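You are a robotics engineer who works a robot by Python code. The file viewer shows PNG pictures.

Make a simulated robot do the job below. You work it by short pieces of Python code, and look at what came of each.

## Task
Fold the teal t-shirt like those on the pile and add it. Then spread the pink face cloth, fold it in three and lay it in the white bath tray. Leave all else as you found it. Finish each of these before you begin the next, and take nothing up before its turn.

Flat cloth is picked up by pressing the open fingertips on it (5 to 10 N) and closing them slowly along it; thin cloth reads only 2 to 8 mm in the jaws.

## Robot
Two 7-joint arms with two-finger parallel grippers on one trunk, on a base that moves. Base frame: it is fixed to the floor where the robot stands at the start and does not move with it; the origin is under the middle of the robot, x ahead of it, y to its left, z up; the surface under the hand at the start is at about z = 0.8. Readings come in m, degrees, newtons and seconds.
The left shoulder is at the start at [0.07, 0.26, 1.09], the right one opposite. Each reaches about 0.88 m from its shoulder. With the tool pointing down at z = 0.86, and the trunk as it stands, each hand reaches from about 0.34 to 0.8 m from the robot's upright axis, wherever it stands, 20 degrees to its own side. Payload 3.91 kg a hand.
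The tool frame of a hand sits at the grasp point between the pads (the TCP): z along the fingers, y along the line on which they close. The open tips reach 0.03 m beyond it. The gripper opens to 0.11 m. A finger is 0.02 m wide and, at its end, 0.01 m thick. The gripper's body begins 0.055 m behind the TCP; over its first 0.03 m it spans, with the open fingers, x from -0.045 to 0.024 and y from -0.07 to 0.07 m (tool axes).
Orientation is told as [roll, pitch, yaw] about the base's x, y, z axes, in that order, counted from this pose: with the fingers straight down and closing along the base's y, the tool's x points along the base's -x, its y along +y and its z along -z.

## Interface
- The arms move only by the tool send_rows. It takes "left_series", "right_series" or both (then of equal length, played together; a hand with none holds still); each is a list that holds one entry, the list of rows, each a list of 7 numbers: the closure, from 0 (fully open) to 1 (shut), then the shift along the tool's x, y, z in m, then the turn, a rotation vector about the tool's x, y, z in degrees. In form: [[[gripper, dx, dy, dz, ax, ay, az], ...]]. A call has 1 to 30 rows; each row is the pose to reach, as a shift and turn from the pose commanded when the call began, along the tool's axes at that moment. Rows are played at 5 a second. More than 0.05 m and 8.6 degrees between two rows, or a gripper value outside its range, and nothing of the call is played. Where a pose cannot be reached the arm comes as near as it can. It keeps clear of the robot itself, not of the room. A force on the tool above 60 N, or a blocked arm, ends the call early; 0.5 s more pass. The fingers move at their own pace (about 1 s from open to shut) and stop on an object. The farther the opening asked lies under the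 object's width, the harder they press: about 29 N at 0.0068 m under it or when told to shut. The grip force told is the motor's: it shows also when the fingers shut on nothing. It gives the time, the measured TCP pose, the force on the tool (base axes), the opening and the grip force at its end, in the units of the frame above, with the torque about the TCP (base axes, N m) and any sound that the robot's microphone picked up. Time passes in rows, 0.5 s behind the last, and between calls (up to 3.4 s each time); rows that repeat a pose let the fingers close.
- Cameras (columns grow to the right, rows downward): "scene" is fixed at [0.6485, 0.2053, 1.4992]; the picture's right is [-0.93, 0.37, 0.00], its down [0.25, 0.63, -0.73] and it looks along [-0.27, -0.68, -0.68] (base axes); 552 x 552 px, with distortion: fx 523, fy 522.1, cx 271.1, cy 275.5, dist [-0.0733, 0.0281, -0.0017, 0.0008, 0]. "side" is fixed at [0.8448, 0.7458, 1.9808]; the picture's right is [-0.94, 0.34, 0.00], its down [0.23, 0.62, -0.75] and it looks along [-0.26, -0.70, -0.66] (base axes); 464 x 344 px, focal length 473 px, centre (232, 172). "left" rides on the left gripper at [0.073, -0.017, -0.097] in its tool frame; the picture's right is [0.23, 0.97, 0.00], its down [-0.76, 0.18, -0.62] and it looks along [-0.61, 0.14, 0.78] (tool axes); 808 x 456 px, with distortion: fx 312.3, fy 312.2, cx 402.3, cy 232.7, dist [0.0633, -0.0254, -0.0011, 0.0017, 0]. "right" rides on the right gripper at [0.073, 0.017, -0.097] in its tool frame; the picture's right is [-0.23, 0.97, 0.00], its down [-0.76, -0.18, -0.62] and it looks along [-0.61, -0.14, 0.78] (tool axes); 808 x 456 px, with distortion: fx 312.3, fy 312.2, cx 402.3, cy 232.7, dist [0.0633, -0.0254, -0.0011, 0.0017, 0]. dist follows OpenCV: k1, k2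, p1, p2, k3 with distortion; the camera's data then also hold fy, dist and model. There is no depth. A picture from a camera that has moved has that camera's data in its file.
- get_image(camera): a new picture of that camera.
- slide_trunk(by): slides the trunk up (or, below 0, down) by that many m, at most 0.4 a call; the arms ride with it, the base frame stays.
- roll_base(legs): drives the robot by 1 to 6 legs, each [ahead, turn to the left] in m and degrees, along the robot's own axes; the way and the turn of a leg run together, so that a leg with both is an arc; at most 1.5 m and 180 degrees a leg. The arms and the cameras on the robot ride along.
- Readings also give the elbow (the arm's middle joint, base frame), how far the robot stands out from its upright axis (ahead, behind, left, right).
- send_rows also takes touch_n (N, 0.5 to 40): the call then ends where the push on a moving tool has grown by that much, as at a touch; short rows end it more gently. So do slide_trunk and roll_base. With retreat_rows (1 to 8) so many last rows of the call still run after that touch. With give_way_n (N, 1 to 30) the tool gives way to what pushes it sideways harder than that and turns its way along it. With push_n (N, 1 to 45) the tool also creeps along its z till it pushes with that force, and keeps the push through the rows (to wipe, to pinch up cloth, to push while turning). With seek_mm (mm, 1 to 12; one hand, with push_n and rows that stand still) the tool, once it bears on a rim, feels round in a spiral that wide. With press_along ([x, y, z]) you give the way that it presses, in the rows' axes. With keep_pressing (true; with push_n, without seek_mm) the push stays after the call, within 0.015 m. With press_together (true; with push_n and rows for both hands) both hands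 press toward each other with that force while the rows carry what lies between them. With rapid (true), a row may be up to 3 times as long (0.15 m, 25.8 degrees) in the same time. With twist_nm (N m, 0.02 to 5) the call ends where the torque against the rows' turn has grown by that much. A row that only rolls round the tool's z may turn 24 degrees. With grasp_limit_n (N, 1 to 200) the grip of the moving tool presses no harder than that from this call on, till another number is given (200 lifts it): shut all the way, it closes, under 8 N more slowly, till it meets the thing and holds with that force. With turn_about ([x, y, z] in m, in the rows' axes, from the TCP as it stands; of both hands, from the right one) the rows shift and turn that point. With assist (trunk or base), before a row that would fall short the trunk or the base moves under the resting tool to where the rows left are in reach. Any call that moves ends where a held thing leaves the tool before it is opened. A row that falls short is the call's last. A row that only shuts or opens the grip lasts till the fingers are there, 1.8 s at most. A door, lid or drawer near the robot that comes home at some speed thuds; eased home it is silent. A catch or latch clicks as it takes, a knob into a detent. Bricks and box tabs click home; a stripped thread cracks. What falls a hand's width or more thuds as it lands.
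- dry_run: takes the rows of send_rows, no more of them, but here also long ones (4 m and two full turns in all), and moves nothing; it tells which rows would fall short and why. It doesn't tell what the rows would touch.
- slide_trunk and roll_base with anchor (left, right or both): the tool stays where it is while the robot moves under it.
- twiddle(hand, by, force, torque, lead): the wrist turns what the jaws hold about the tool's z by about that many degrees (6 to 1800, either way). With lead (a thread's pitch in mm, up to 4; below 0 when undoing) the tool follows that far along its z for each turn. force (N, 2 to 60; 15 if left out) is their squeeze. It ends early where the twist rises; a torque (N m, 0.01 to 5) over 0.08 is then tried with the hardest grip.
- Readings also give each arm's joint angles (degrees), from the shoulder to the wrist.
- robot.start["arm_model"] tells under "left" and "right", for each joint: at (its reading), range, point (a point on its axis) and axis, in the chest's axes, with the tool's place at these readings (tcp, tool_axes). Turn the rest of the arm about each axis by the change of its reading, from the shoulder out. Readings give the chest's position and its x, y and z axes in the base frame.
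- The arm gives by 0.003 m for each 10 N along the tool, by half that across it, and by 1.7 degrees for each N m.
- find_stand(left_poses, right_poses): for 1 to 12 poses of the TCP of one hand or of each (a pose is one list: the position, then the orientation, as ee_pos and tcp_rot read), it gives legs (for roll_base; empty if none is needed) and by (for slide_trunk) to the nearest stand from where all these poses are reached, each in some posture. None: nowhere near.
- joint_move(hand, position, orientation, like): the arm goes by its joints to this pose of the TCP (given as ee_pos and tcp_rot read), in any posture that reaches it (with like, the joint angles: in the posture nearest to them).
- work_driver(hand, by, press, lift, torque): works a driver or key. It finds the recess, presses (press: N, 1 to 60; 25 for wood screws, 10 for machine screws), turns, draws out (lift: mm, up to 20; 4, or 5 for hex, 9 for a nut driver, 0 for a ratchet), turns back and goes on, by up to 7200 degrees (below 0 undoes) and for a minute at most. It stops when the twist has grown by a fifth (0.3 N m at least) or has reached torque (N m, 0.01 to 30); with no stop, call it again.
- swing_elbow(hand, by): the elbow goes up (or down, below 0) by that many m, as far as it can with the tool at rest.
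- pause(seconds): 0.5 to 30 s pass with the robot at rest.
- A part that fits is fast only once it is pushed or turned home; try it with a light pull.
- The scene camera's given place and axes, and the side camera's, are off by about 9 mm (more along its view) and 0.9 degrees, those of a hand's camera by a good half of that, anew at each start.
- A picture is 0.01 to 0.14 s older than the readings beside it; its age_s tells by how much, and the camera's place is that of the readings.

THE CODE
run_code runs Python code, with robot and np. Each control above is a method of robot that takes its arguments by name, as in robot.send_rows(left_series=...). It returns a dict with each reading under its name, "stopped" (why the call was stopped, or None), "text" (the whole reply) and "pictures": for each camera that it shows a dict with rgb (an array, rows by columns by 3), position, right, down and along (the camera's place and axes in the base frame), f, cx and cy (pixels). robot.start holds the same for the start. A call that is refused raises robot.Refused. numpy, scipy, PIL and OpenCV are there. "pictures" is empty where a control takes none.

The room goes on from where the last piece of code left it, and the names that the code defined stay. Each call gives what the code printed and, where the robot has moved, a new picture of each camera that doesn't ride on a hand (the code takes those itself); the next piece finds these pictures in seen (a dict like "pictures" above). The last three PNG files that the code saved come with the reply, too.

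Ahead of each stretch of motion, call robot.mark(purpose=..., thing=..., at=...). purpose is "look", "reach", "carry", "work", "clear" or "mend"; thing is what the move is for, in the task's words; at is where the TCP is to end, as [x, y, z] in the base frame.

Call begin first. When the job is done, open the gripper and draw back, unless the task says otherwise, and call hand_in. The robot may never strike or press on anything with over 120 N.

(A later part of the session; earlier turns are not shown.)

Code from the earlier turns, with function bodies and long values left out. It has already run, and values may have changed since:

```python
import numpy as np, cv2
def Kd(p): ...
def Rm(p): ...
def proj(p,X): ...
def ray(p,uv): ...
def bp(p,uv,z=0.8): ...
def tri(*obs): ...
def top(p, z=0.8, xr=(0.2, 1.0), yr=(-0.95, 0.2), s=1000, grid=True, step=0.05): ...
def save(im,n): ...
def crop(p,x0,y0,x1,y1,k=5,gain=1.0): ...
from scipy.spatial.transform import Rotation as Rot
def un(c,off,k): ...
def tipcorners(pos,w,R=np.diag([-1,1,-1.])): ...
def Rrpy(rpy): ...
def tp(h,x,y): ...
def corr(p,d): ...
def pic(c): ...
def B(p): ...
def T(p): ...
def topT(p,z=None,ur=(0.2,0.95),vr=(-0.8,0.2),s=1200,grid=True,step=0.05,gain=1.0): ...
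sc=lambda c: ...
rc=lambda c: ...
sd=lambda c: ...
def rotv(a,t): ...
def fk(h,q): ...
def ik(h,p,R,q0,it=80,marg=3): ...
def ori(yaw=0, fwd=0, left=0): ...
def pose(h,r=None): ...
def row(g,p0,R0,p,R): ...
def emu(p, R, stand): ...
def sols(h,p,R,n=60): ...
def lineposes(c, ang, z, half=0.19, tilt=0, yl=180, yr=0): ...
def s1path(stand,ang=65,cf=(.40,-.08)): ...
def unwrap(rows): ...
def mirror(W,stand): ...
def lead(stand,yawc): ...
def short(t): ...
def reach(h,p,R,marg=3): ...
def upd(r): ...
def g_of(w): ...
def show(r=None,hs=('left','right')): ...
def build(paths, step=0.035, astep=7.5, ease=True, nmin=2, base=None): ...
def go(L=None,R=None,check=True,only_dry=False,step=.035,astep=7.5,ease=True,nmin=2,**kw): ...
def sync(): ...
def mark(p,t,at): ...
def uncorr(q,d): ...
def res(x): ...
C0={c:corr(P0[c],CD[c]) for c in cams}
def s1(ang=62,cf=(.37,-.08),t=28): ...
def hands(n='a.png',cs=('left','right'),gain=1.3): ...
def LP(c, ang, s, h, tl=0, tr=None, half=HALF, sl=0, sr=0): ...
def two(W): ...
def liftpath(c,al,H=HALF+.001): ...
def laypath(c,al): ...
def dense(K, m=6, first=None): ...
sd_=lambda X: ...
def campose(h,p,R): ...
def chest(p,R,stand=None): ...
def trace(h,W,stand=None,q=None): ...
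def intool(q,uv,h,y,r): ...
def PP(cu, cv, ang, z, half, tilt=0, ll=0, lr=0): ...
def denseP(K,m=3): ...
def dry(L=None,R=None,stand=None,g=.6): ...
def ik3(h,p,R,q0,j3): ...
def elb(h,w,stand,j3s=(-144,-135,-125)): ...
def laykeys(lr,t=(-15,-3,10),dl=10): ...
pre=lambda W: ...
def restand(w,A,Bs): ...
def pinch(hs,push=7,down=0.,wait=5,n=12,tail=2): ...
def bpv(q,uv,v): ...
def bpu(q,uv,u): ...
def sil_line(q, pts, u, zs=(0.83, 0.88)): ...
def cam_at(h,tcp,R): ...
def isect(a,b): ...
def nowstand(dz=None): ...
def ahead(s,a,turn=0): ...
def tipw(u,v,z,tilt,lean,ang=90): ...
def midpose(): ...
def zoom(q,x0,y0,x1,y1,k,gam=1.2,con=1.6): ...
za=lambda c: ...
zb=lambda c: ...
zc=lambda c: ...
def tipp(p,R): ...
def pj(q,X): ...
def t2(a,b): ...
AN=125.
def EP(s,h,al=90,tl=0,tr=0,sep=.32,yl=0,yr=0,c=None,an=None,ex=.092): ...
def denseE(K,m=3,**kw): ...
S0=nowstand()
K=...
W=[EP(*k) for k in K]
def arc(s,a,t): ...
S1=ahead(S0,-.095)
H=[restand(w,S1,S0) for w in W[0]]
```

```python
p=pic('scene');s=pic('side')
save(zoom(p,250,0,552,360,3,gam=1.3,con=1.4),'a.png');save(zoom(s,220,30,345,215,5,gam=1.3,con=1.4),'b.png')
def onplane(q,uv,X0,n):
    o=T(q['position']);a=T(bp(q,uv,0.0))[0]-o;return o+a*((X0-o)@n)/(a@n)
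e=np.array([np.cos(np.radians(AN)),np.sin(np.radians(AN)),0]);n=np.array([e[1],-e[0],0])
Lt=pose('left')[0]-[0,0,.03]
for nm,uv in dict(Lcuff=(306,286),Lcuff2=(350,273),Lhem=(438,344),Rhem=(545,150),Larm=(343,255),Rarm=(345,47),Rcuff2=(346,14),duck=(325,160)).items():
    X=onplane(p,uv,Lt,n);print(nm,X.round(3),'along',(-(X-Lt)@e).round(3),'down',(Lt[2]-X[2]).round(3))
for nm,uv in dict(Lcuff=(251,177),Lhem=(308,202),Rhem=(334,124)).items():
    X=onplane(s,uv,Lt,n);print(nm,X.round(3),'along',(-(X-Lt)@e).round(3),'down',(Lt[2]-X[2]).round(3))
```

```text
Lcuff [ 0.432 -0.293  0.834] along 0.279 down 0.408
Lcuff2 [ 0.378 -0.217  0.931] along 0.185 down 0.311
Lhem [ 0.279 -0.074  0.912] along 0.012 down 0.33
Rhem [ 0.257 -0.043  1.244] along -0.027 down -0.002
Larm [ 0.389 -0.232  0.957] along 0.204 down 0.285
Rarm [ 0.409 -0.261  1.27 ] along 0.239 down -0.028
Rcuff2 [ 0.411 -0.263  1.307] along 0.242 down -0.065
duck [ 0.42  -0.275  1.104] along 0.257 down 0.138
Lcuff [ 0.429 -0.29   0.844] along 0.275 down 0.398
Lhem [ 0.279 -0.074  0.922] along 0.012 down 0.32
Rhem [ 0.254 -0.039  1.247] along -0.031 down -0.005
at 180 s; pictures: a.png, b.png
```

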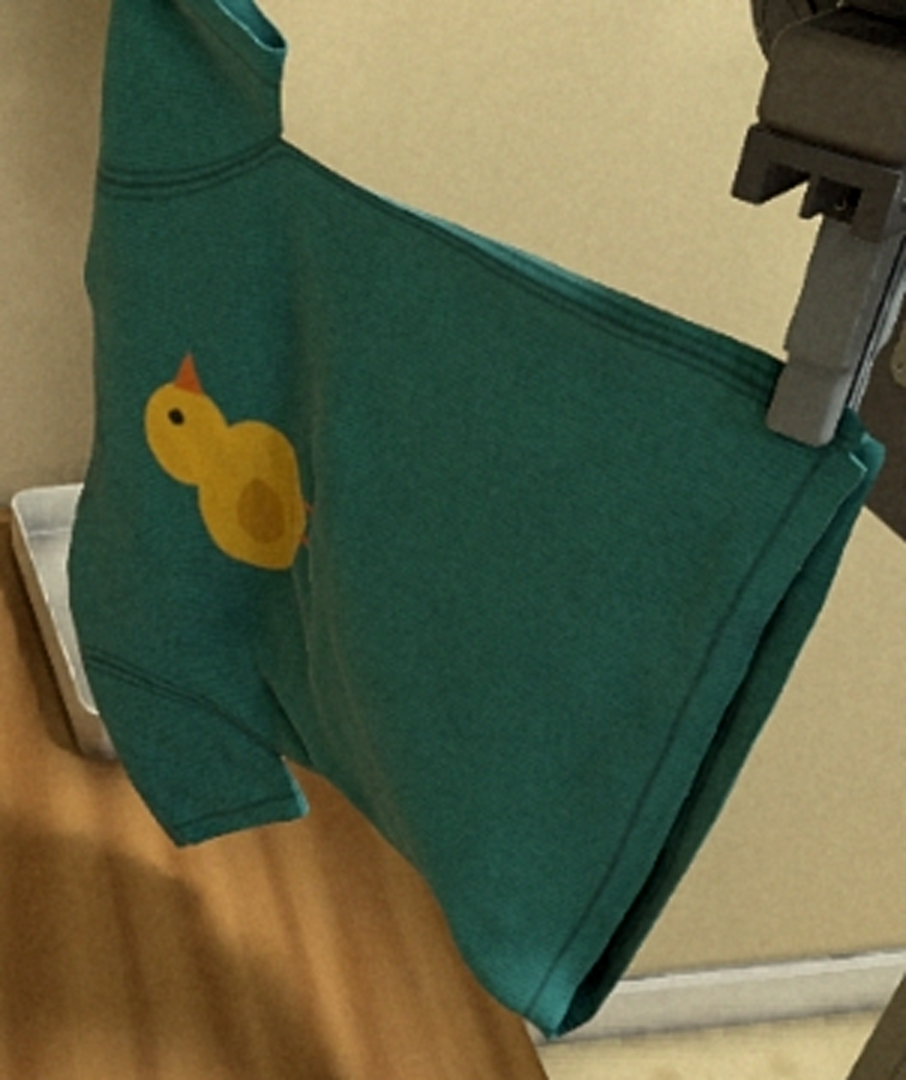

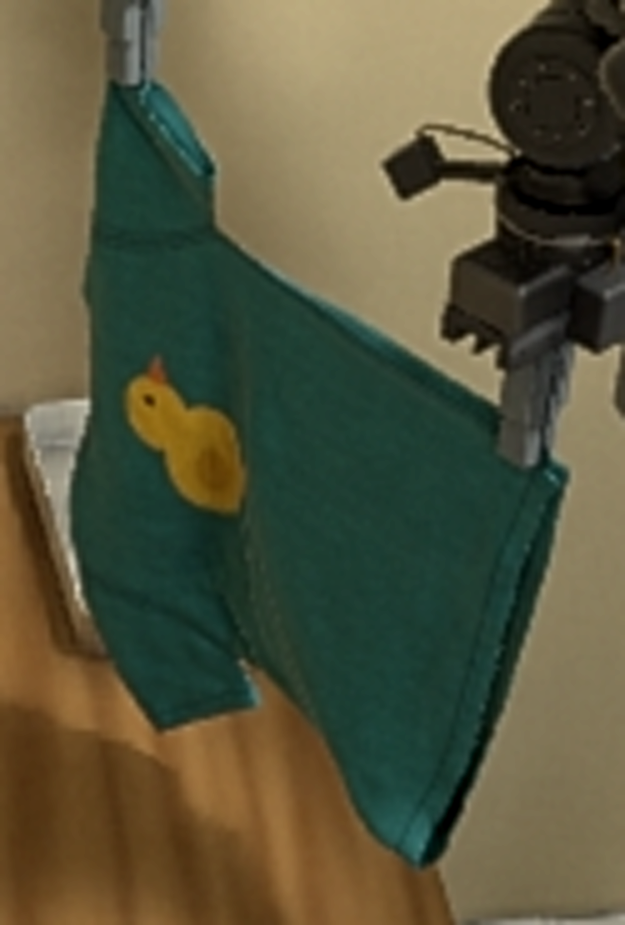

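```python
mark('carry','teal t-shirt (lay it face down)',EP(-.28,.445)[1][0])
r=upd(robot.roll_base(legs=[[-.095,0]]));sync();show()
CS=np.array([0.525,-0.085])-.015*e[:2]
K=[(-.28,.445,90,0,0,.32),(-.265,.412,90,0,0,.313),(-.2,.372,90,0,0,.31),(-.1,.272,90,0,8,.31),(0,.172,90,8,20,.31),(.08,.09,90,15,30,.31)]
W=denseE(K,m=2,ex=.095)
mark('work','teal t-shirt (lay it face down)',W[-1][1][0])
r=go(**two(W),step=.022)
show()
Q6=hands('h.png')
p=pic('scene');save(topT(p,.805,(0.2,0.85),(-0.5,0.2),1300,gain=1.3),'a.png')
```

```text
t 182.3 stopped: None base [-0.1336, -0.1, -8.3] chest z 1.3004
  left TCP [ 0.1809 -0.0764  1.2711] tip [ 0.1808 -0.0762  1.2411] z [-0.    0.01 -1.  ] x [ 0.57 -0.82 -0.01] F [ 1.2 -0.7 -0.3] w 0.0026 gf 28.6 q [138, 6, -85, 129, -62, 41, -16] elb [0.19 0.17 1.58]
  right TCP [ 0.3639 -0.3376  1.3657] tip [ 0.3638 -0.3376  1.3357] z [-0. -0. -1.] x [ 0.57 -0.82  0.  ] F [-1.5 -0.5 -3.5] w 0.0024 gf 28.2 q [156, 27, -127, 107, -76, 54, 38] elb [ 0.17 -0.52  1.61]
t 188.8 stopped: None base [-0.1336, -0.1, -8.3] chest z 1.3003
  left TCP [0.4711 0.1154 0.9198] tip [0.4775 0.1198 0.8908] z [ 0.21  0.15 -0.97] x [ 0.58 -0.82  0.  ] F [ 0.6 -0.4  0.3] w 0.0024 gf 29.5 q [93, 14, -123, 85, -60, -10, -80] elb [0.3  0.24 1.3 ]
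  right TCP [ 0.6424 -0.1438  1.0125] tip [ 0.6548 -0.1353  0.9865] z [ 0.41  0.28 -0.87] x [ 0.57 -0.82  0.01] F [-0.9 -0.1 -2.8] w 0.0024 gf 29.1 q [98, 9, -125, 65, -36, 4, 36] elb [ 0.38 -0.37  1.33]
at 189 s; pictures: scene, side, h.png, a.png
```

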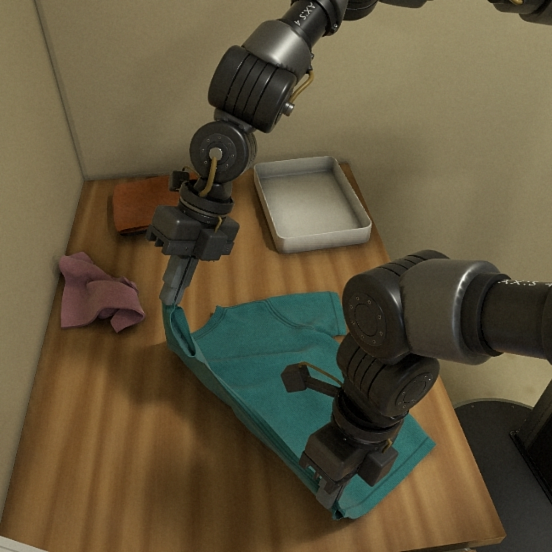

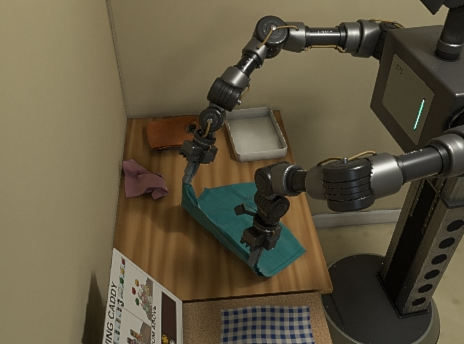

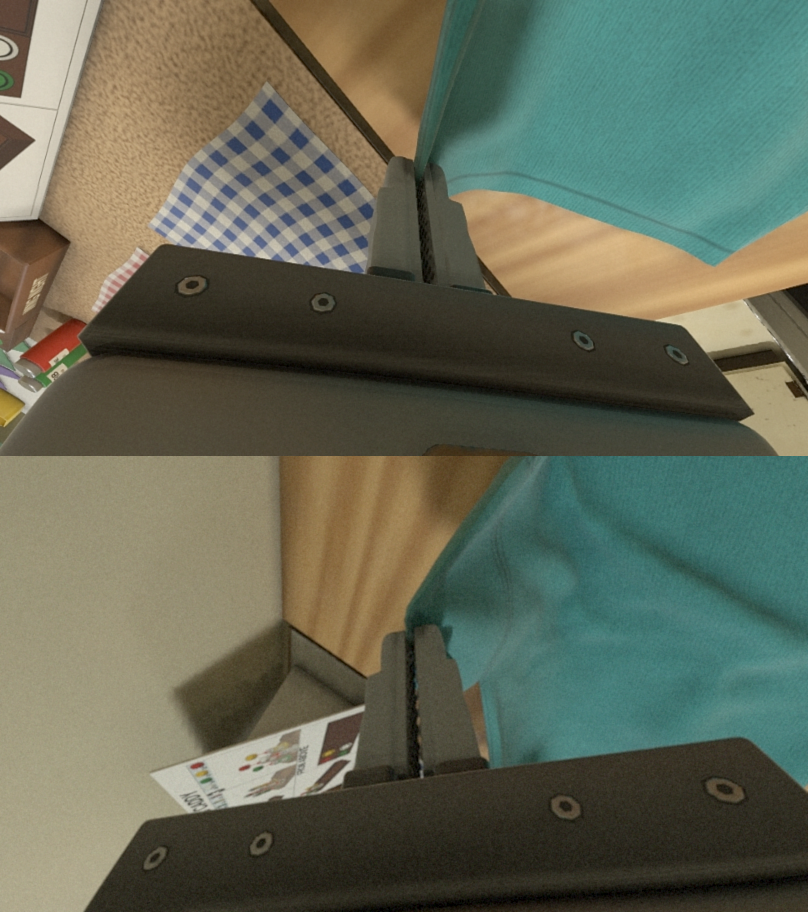

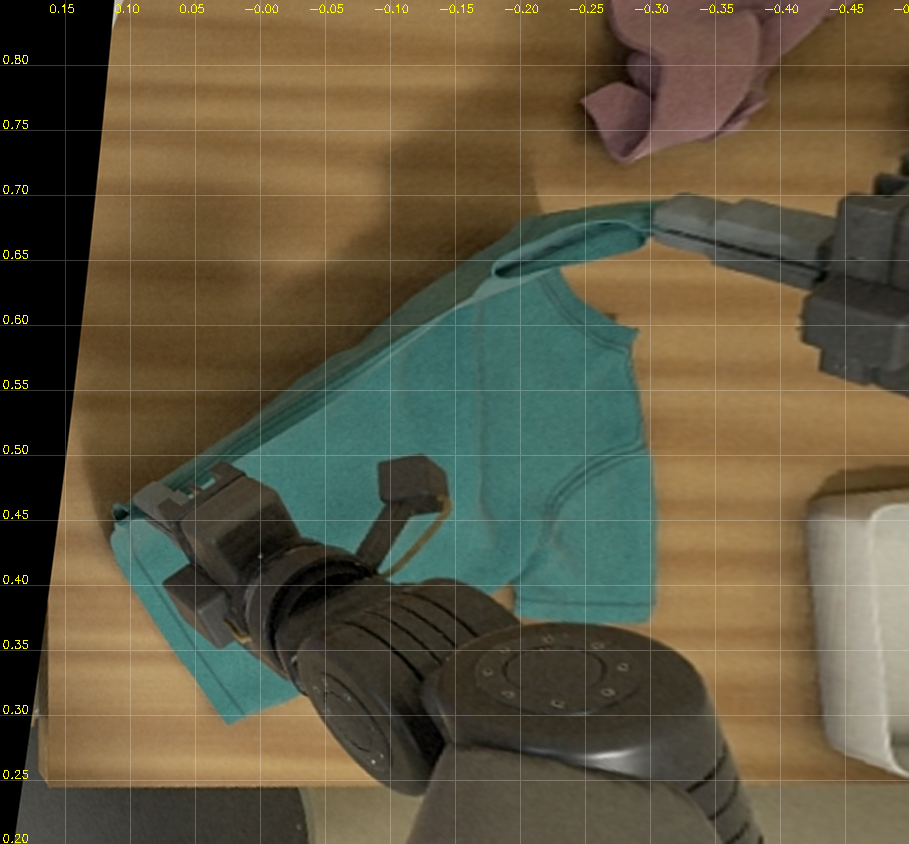

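```python
s=pic('side')
save(np.hstack([topT(s,.805,(0.25,0.78),(-0.36,0.2),1300,gain=1.3),topT(Q6['left'],.805,(0.25,0.78),(-0.36,0.2),1300,gain=1.3)]),'a.png')
save(np.hstack([topT(Q6['right'],.805,(0.25,0.78),(-0.36,0.2),1300,gain=1.3),topT(C0['scene'],.805,(0.25,0.78),(-0.40,0.16),1300,gain=1.3)]),'b.png')
save(zoom(p,140,270,460,540,3,gam=1.2,con=1.5),'c.png')
```

```text
at 189 s; pictures: a.png, b.png, c.png
```

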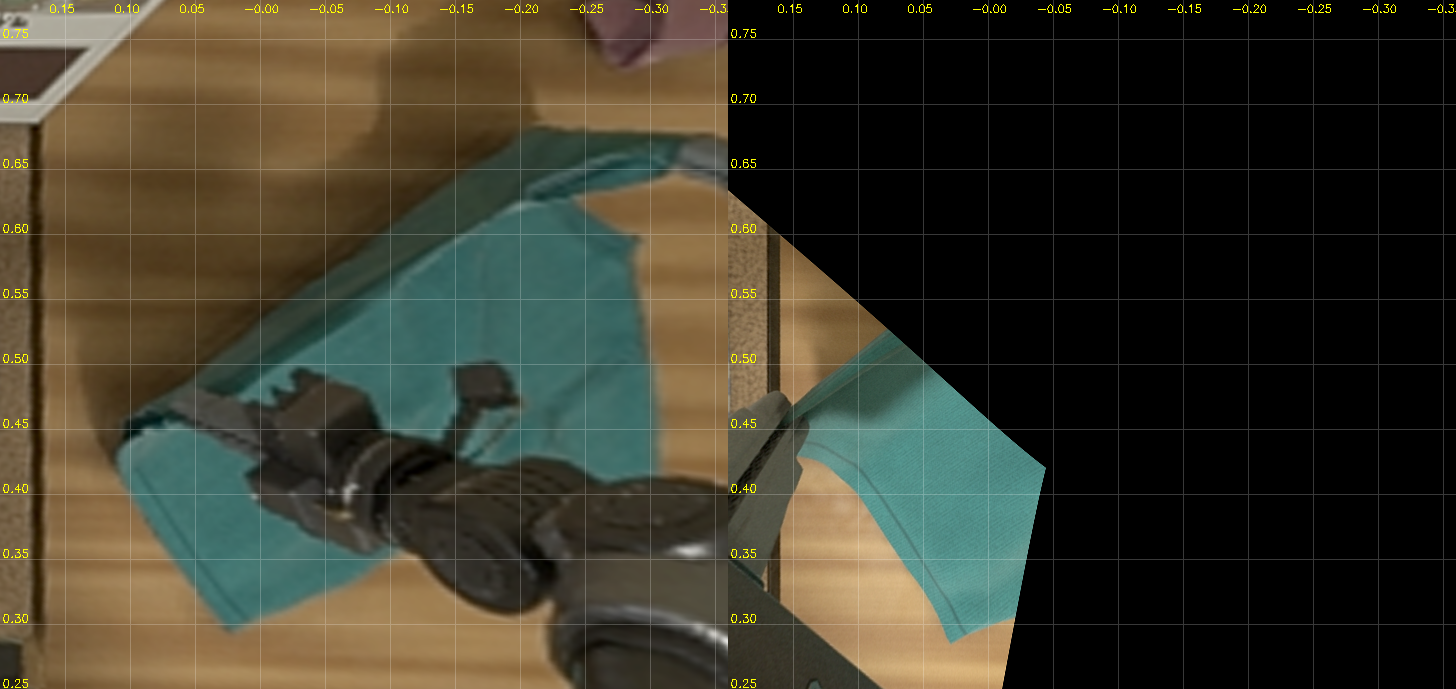

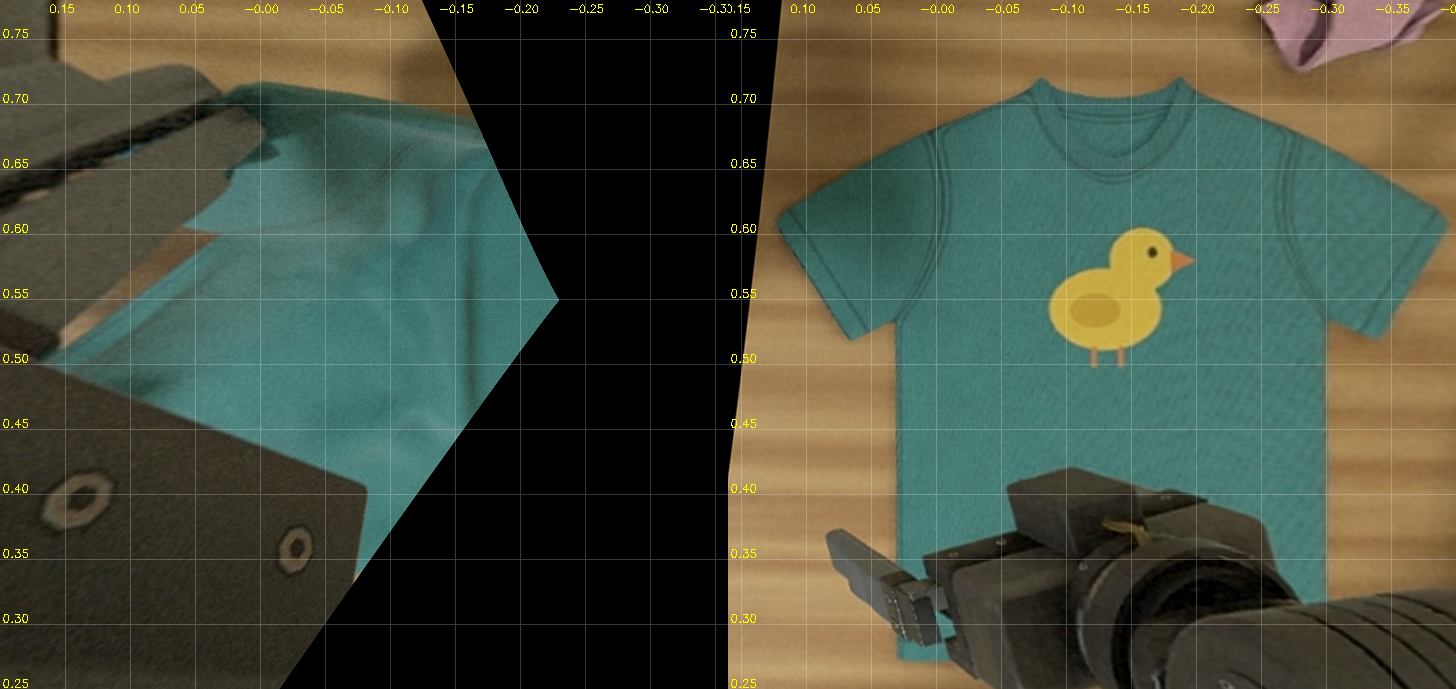

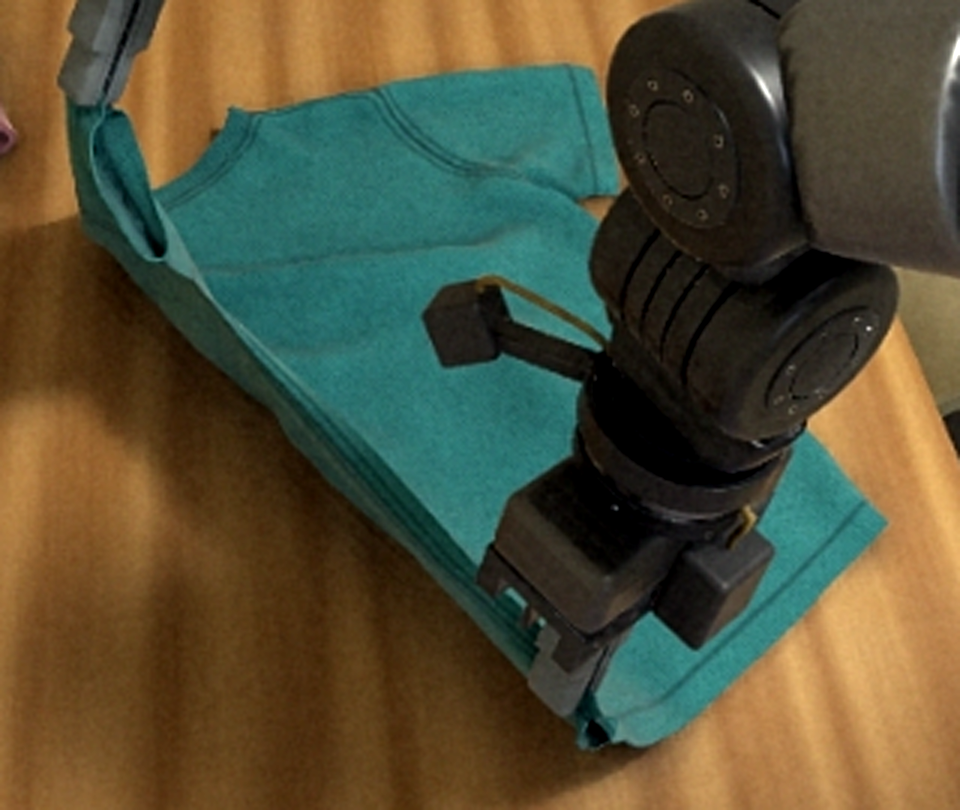

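```python
O=np.array([.434,.112]);DA=-61.
def SP(x,y,h,tilt=0,yaw=0,O_=None,da=None,lean=0):
    # shirt frame: x across (away from robot), y from hem to collar; tilt: fingers lean toward +x; lean: toward +y
    O_=O if O_ is None else O_; da=DA if da is None else da
    d=np.array([np.cos(np.radians(da)),np.sin(np.radians(da)),0]);n=np.array([-d[1],d[0],0])
    Rm=Rot.from_rotvec(-n*np.radians(-lean)*-1*-1).as_matrix()@Rot.from_rotvec(d*np.radians(tilt)).as_matrix()@ori(180+da+yaw)
    return tipp(np.array([O_[0],O_[1],.8+h])+x*n+y*d,Rm)
def toS(X,O_=None,da=None):
    O_=O if O_ is None else O_; da=DA if da is None else da
    d=np.array([np.cos(np.radians(da)),np.sin(np.radians(da))]);n=np.array([-d[1],d[0]]);X=np.asarray(X)[:2]-O_;return np.array([X@n,X@d]).round(4)
def tip(h): P,R=pose(h);return P+.03*R[:,2]
print(toS(tip('left')),toS(tip('right')),SP(0,0,0,30)[1][:,2].round(2),SP(0,0,0,0,lean=30)[1][:,2].round(2))
L=[SP(.066,.02,.07,18,4),SP(.068,.023,.055,25,2),SP(.052,.025,.033,35),SP(.034,.025,.017,40)]
Rr=[SP(.066,.328,.165,30,4),SP(.03,.331,.135,33,2),SP(-.03,.333,.07,38),SP(-.063,.333,.02,42)]
mark('work','teal t-shirt (fold right side over)',Rr[-1][0])
r=go(L=L,R=Rr,step=.02)
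show()
Q6=hands('h.png')
p=pic('scene');s=pic('side');save(np.hstack([topT(p,.81,(0.25,0.78),(-0.36,0.2),1300,gain=1.3),topT(s,.81,(0.25,0.78),(-0.36,0.2),1300,gain=1.3)]),'a.png')
```

```text
[0.0418 0.0142] [0.0733 0.3233] [ 0.44  0.24 -0.87] [-0.24  0.44 -0.87]
t 192.3 stopped: None base [-0.1336, -0.1, -8.3] chest z 1.3006
  left TCP [0.4569 0.0972 0.8407] tip [0.4738 0.1065 0.8178] z [ 0.57  0.31 -0.76] x [ 0.48 -0.87  0.  ] F [ 0.7 -0.3  0.4] w 0.0024 gf 28.9 q [78, 8, -125, 86, -64, -49, -73] elb [0.3 0.2 1.2]
  right TCP [ 0.5208 -0.2201  0.8433] tip [ 0.5384 -0.2105  0.821 ] z [ 0.59  0.32 -0.74] x [ 0.48 -0.87  0.  ] F [-0.6 -0.6 -2.6] w 0.0024 gf 28.8 q [75, 28, -123, 92, -10, -37, 22] elb [ 0.35 -0.5   1.2 ]
at 192 s; pictures: scene, side, h.png, a.png
```

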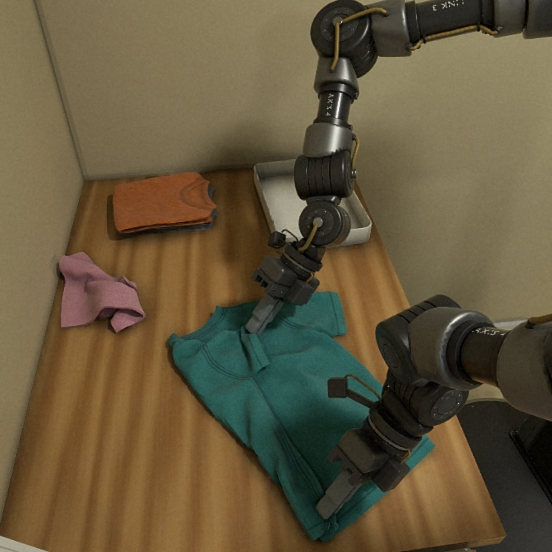

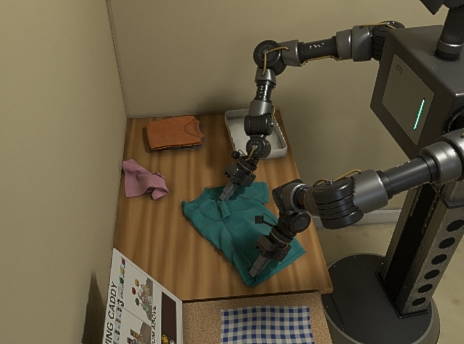

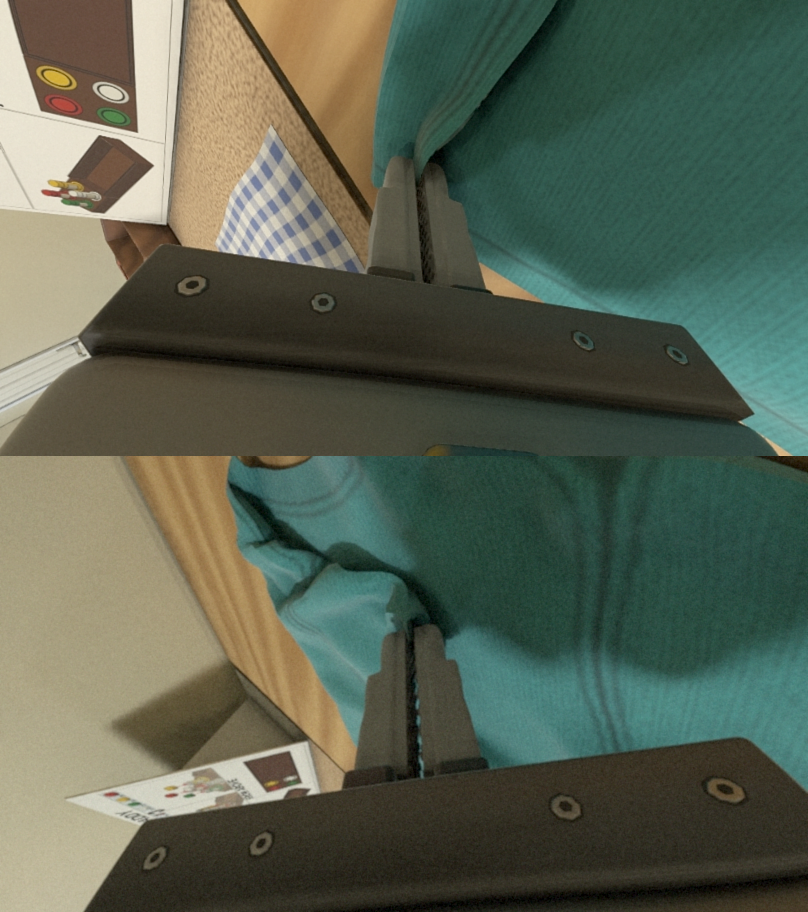

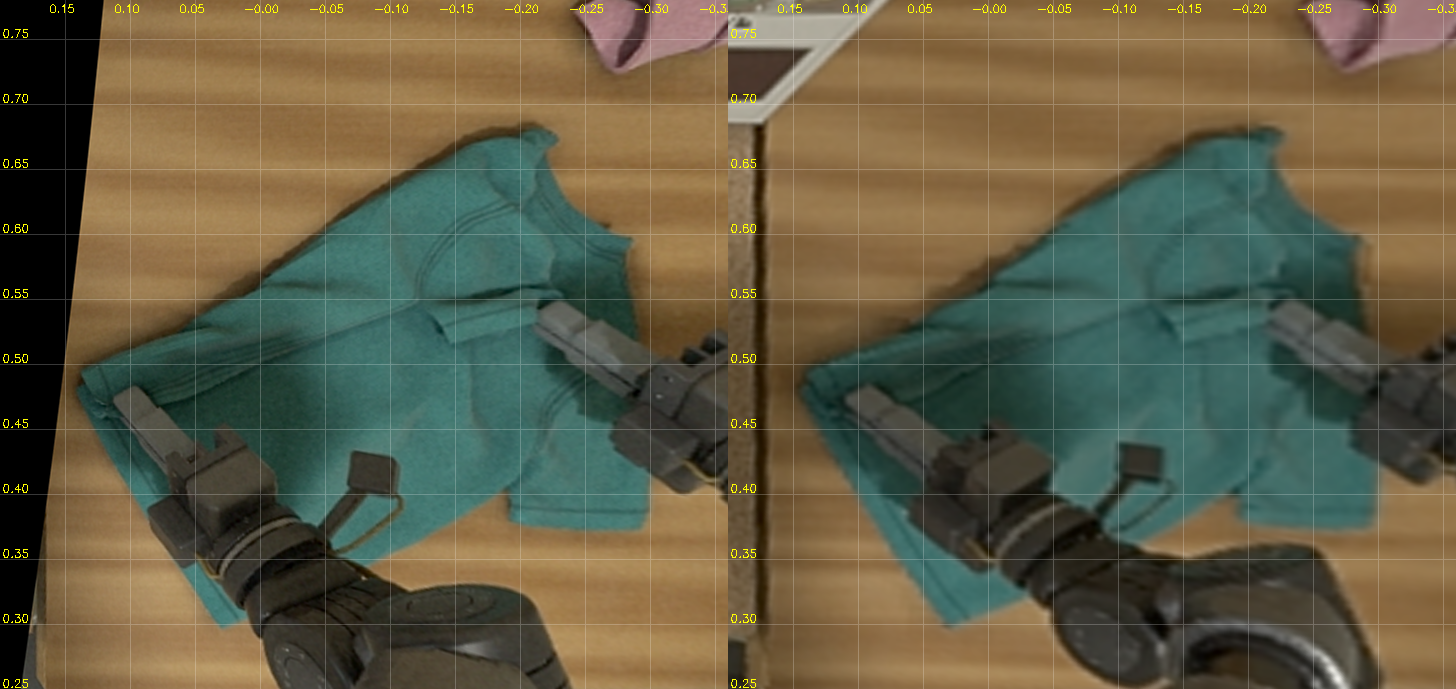

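```python
def topS(p,z,xr=(-.3,.16),yr=(-.06,.5),s=1500,gain=1.3,O_=None,da=None,step=.05):
    # rectified view in the shirt frame: up = +x, right = +y
    O_=O if O_ is None else O_; da=DA if da is None else da
    d=np.array([np.cos(np.radians(da)),np.sin(np.radians(da)),0]);n=np.array([-d[1],d[0],0]);M=np.array([n,-d,[0,0,1]])
    q=dict(p)
    for k in ('right','down','along'): q[k]=M@T(p[k])
    q['position']=M@(T(p['position'])-[O_[0],O_[1],0])
    q['rgb']=np.clip(255*(p['rgb']/255.)**(1/gain),0,255).astype(np.uint8)
    return top(q,z,xr,(-yr[1],-yr[0]),s,True,step)
save(np.vstack([topS(p,.812,(-.2,.13),s=2000),topS(s,.812,(-.2,.13),s=2000)]),'a.png')
save(np.hstack([zoom(p,280,470,370,552,7,gam=1.3,con=1.8),zoom(p,155,300,285,418,574/118,gam=1.3,con=1.8)[:574]]),'b.png')
```

```text
at 192 s; pictures: a.png, b.png
```

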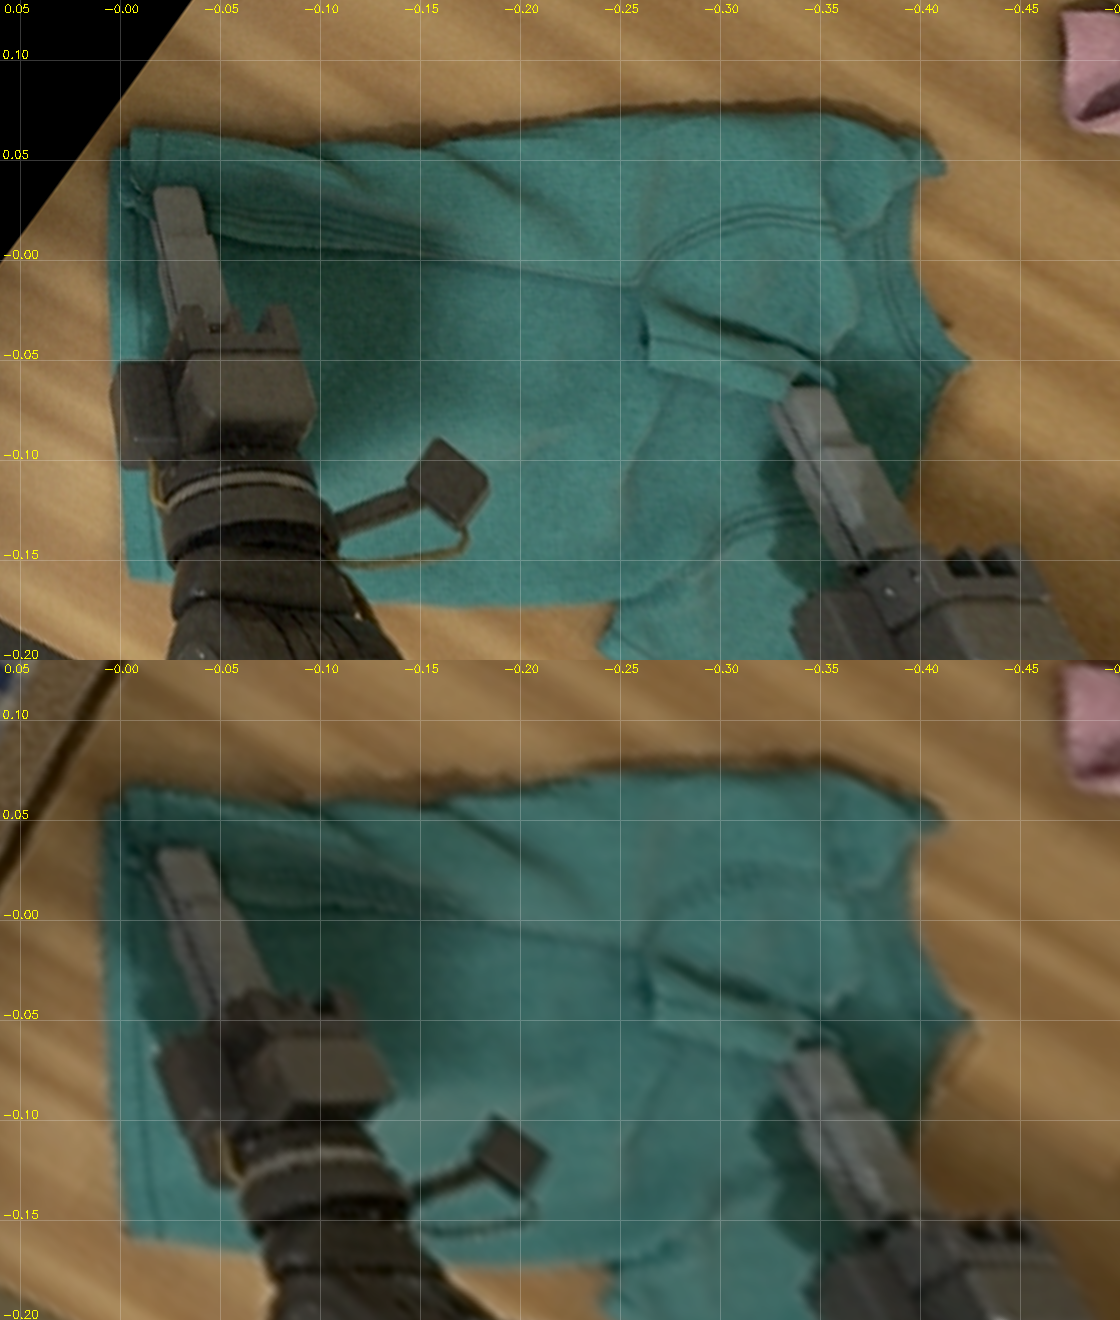

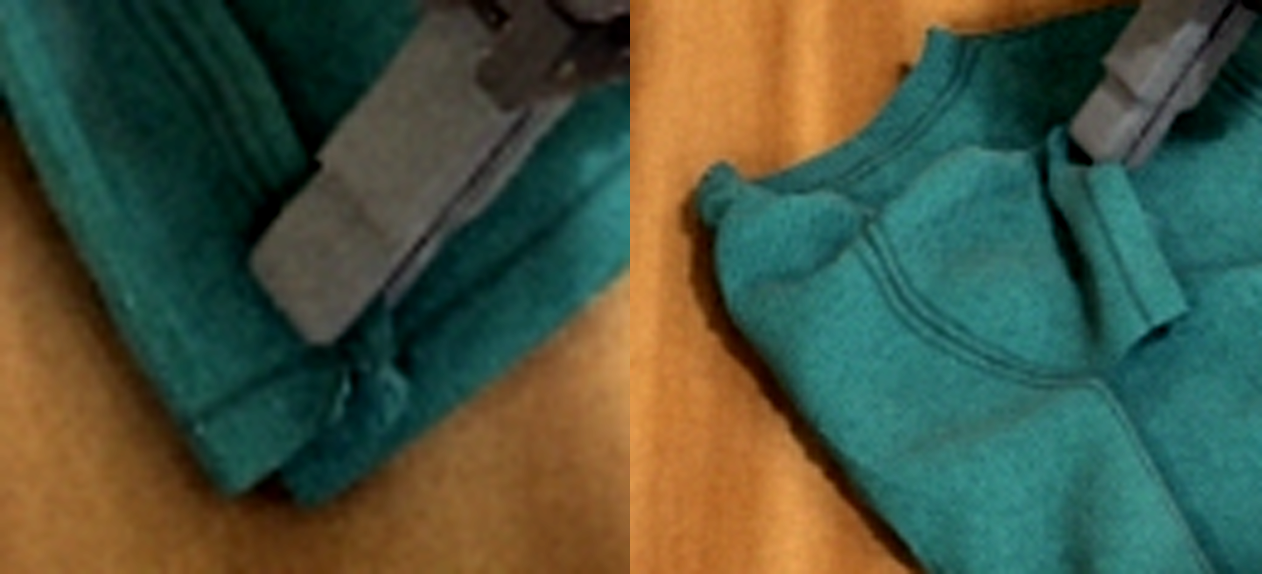

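```python
save(topS(p,.804,(-.3,.13),s=2000),'a.png')
S0=nowstand();print(np.round(S0,3))
def Lfold(tl=-10,tr=-10):
    L=[SP(-.152,.022,.035),SP(-.152,.022,.003),SP(-.12,.022,.04),SP(-.082,.022,.075),SP(-.04,.022,.04,tl),SP(-.005,.022,.016,tl)]
    Rr=[SP(-.24,.33,.035),SP(-.24,.33,.003),SP(-.17,.33,.08),SP(-.095,.33,.155),SP(-.02,.33,.085,tr/2),SP(.05,.33,.022,tr)]
    return L,Rr
for st in [S0,ahead(S0,.06),ahead(S0,.1),ahead(S0,.13)]:
  for dz in (.21,.12):
    st=st[:3]+(dz,)
    print(np.round(st,3),short(dry(*Lfold(-20,-10),stand=st)['text']))
```

```text
[-0.098 -0.133  6.8    0.211]
[-0.098 -0.133  6.8    0.21 ] right hand would fall short: row 5, 6 (row 5: joint 3 at its end ; short by 0.003 m and 0.0 degrees; no clear posture reaches the last pose from here; it does with the base 0.1 m ahead and 0.0 to the left and the trunk moved by -0.15; )
[-0.098 -0.133  6.8    0.12 ] right hand would fall short: row 6 (row 6: joint 3 at its end ; short by 0.087 m and 5.0 degrees; no clear posture reaches the last pose from here; it does with the base 0.1 m ahead and 0.0 to the left; )
[-0.038 -0.125  6.8    0.21 ] right hand would fall short: row 6 (row 6: joint 3 at its end ; short by 0.049 m and 3.0 degrees; the last pose is in reach with the trunk moved by -0.05 m; )
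[-0.038 -0.125  6.8    0.12 ] right hand would fall short: row 6 (row 6: joint 3 at its end ; short by 0.032 m and 2.0 degrees; another posture of the arm reaches the last pose; )
[ 1.00e-03 -1.21e-01  6.80e+00  2.10e-01] right hand would fall short: row 6 (row 6: joint 3 at its end ; short by 0.017 m and 1.0 degrees; another posture of the arm reaches the last pose; )
[ 1.00e-03 -1.21e-01  6.80e+00  1.20e-01] every row is in reach
[ 0.031 -0.117  6.8    0.21 ] every row is in reach
[ 0.031 -0.117  6.8    0.12 ] every row is in reach
at 192 s; pictures: scene, side, a.png
```

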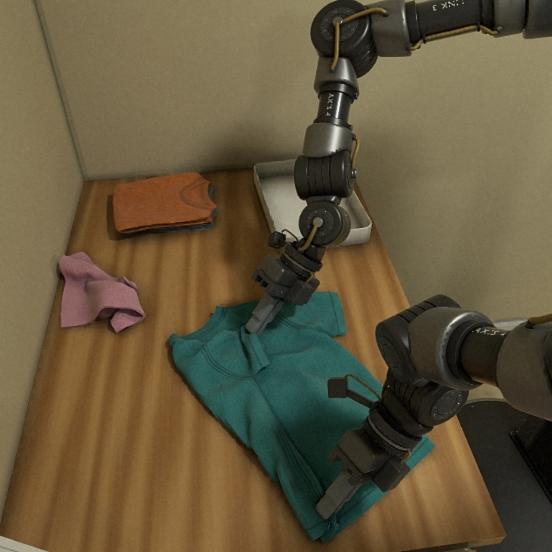

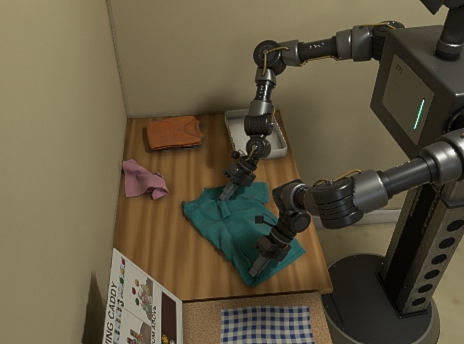

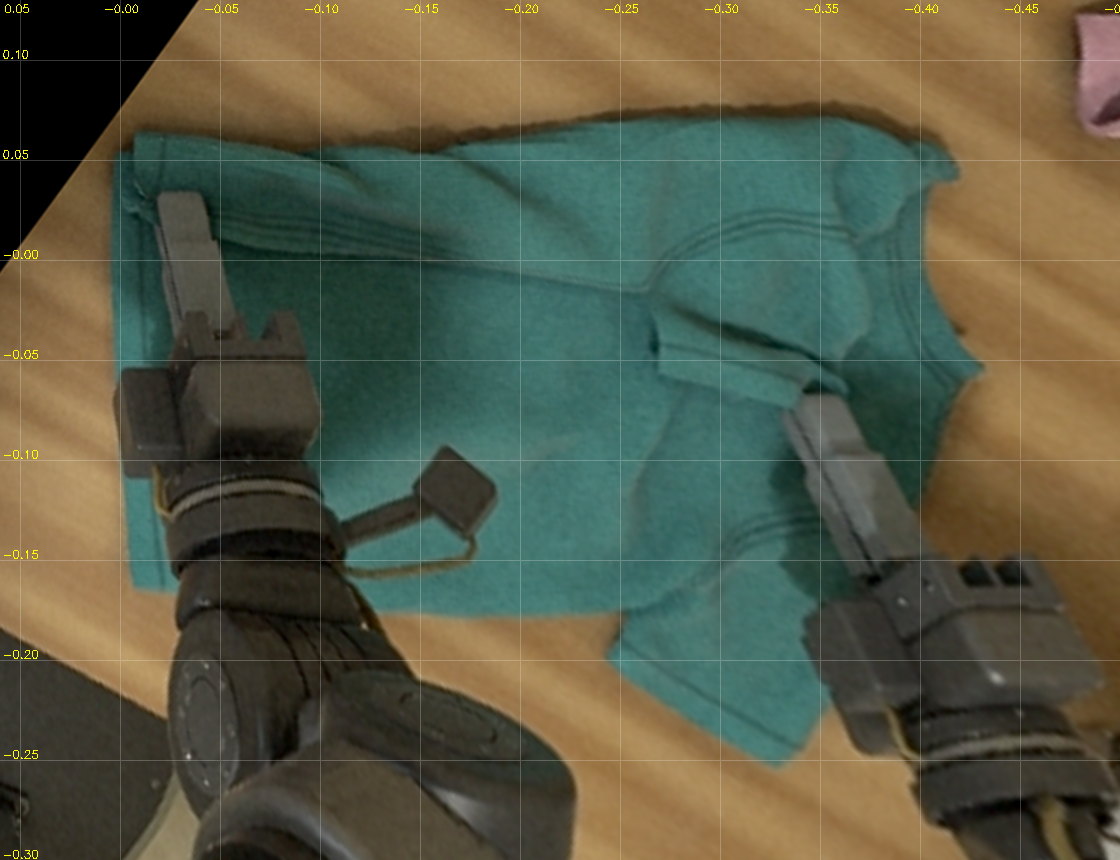

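```python
mark('work','teal t-shirt (fold right side over)',SP(-.088,.333,.02,45)[0])
r=go(L=[SP(.010,.025,.016,46)],R=[SP(-.088,.333,.019,46)],step=.01,nmin=4)
S1=ahead(S0,.122)
HL=restand(SP(-.152,.027,.04),S1,S0);HR=restand(SP(-.238,.326,.04),S1,S0)
mark('clear','teal t-shirt',SP(-.12,.333,.05,30)[0])
g1=g_of(.02)
L=[SP(.009,.025,.02,46)+(g_of(.014),),SP(-.008,.025,.028,44)+(g1,),SP(-.05,.025,.06,30)+(g_of(.03),),(HL[0]+[.05,0,.03],HL[1],g_of(.038)),HL+(g_of(.038),)]
Rr=[SP(-.089,.333,.023,46)+(g_of(.014),),SP(-.106,.333,.031,44)+(g1,),SP(-.15,.33,.06,30)+(g_of(.03),),(HR[0]+[.05,0,.03],HR[1],g_of(.042)),HR+(g_of(.042),)]
r=go(L=L[:2],R=Rr[:2],nmin=5,ease=False)
mark('reach','teal t-shirt (left cuff and hem corner)',SP(-.238,.326,.04)[0])
r=go(L=L[2:],R=Rr[2:],step=.03)
r=upd(robot.roll_base(legs=[[.122,0]]));sync()
show();print(toS(tip('left')),toS(tip('right')))
Q6=hands('h.png')
p=pic('scene');s=pic('side');save(topS(p,.808,(-.3,.13),s=2000),'a.png')
```

```text
t 199.4 stopped: None base [-0.0068, -0.1212, -8.5] chest z 1.3009
  left TCP [0.3145 0.014  0.8699] tip [0.3145 0.014  0.8399] z [-0. -0. -1.] x [ 0.48 -0.88  0.  ] F [ 0.8 -0.4  0.3] w 0.038 gf 0.1 q [81, 5, -122, 125, -68, -26, -40] elb [0.43 0.2  1.22]
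  right TCP [ 0.3842 -0.2897  0.87  ] tip [ 0.3842 -0.2897  0.84  ] z [ 0.  0. -1.] x [ 0.48 -0.88  0.  ] F [-0.4 -0.  -2.9] w 0.0424 gf 0.0 q [82, 28, -123, 128, -64, -28, 73] elb [ 0.48 -0.48  1.24]
[-0.1521  0.0278] [-0.2383  0.3272]
at 199 s; pictures: scene, side, h.png, a.png
```

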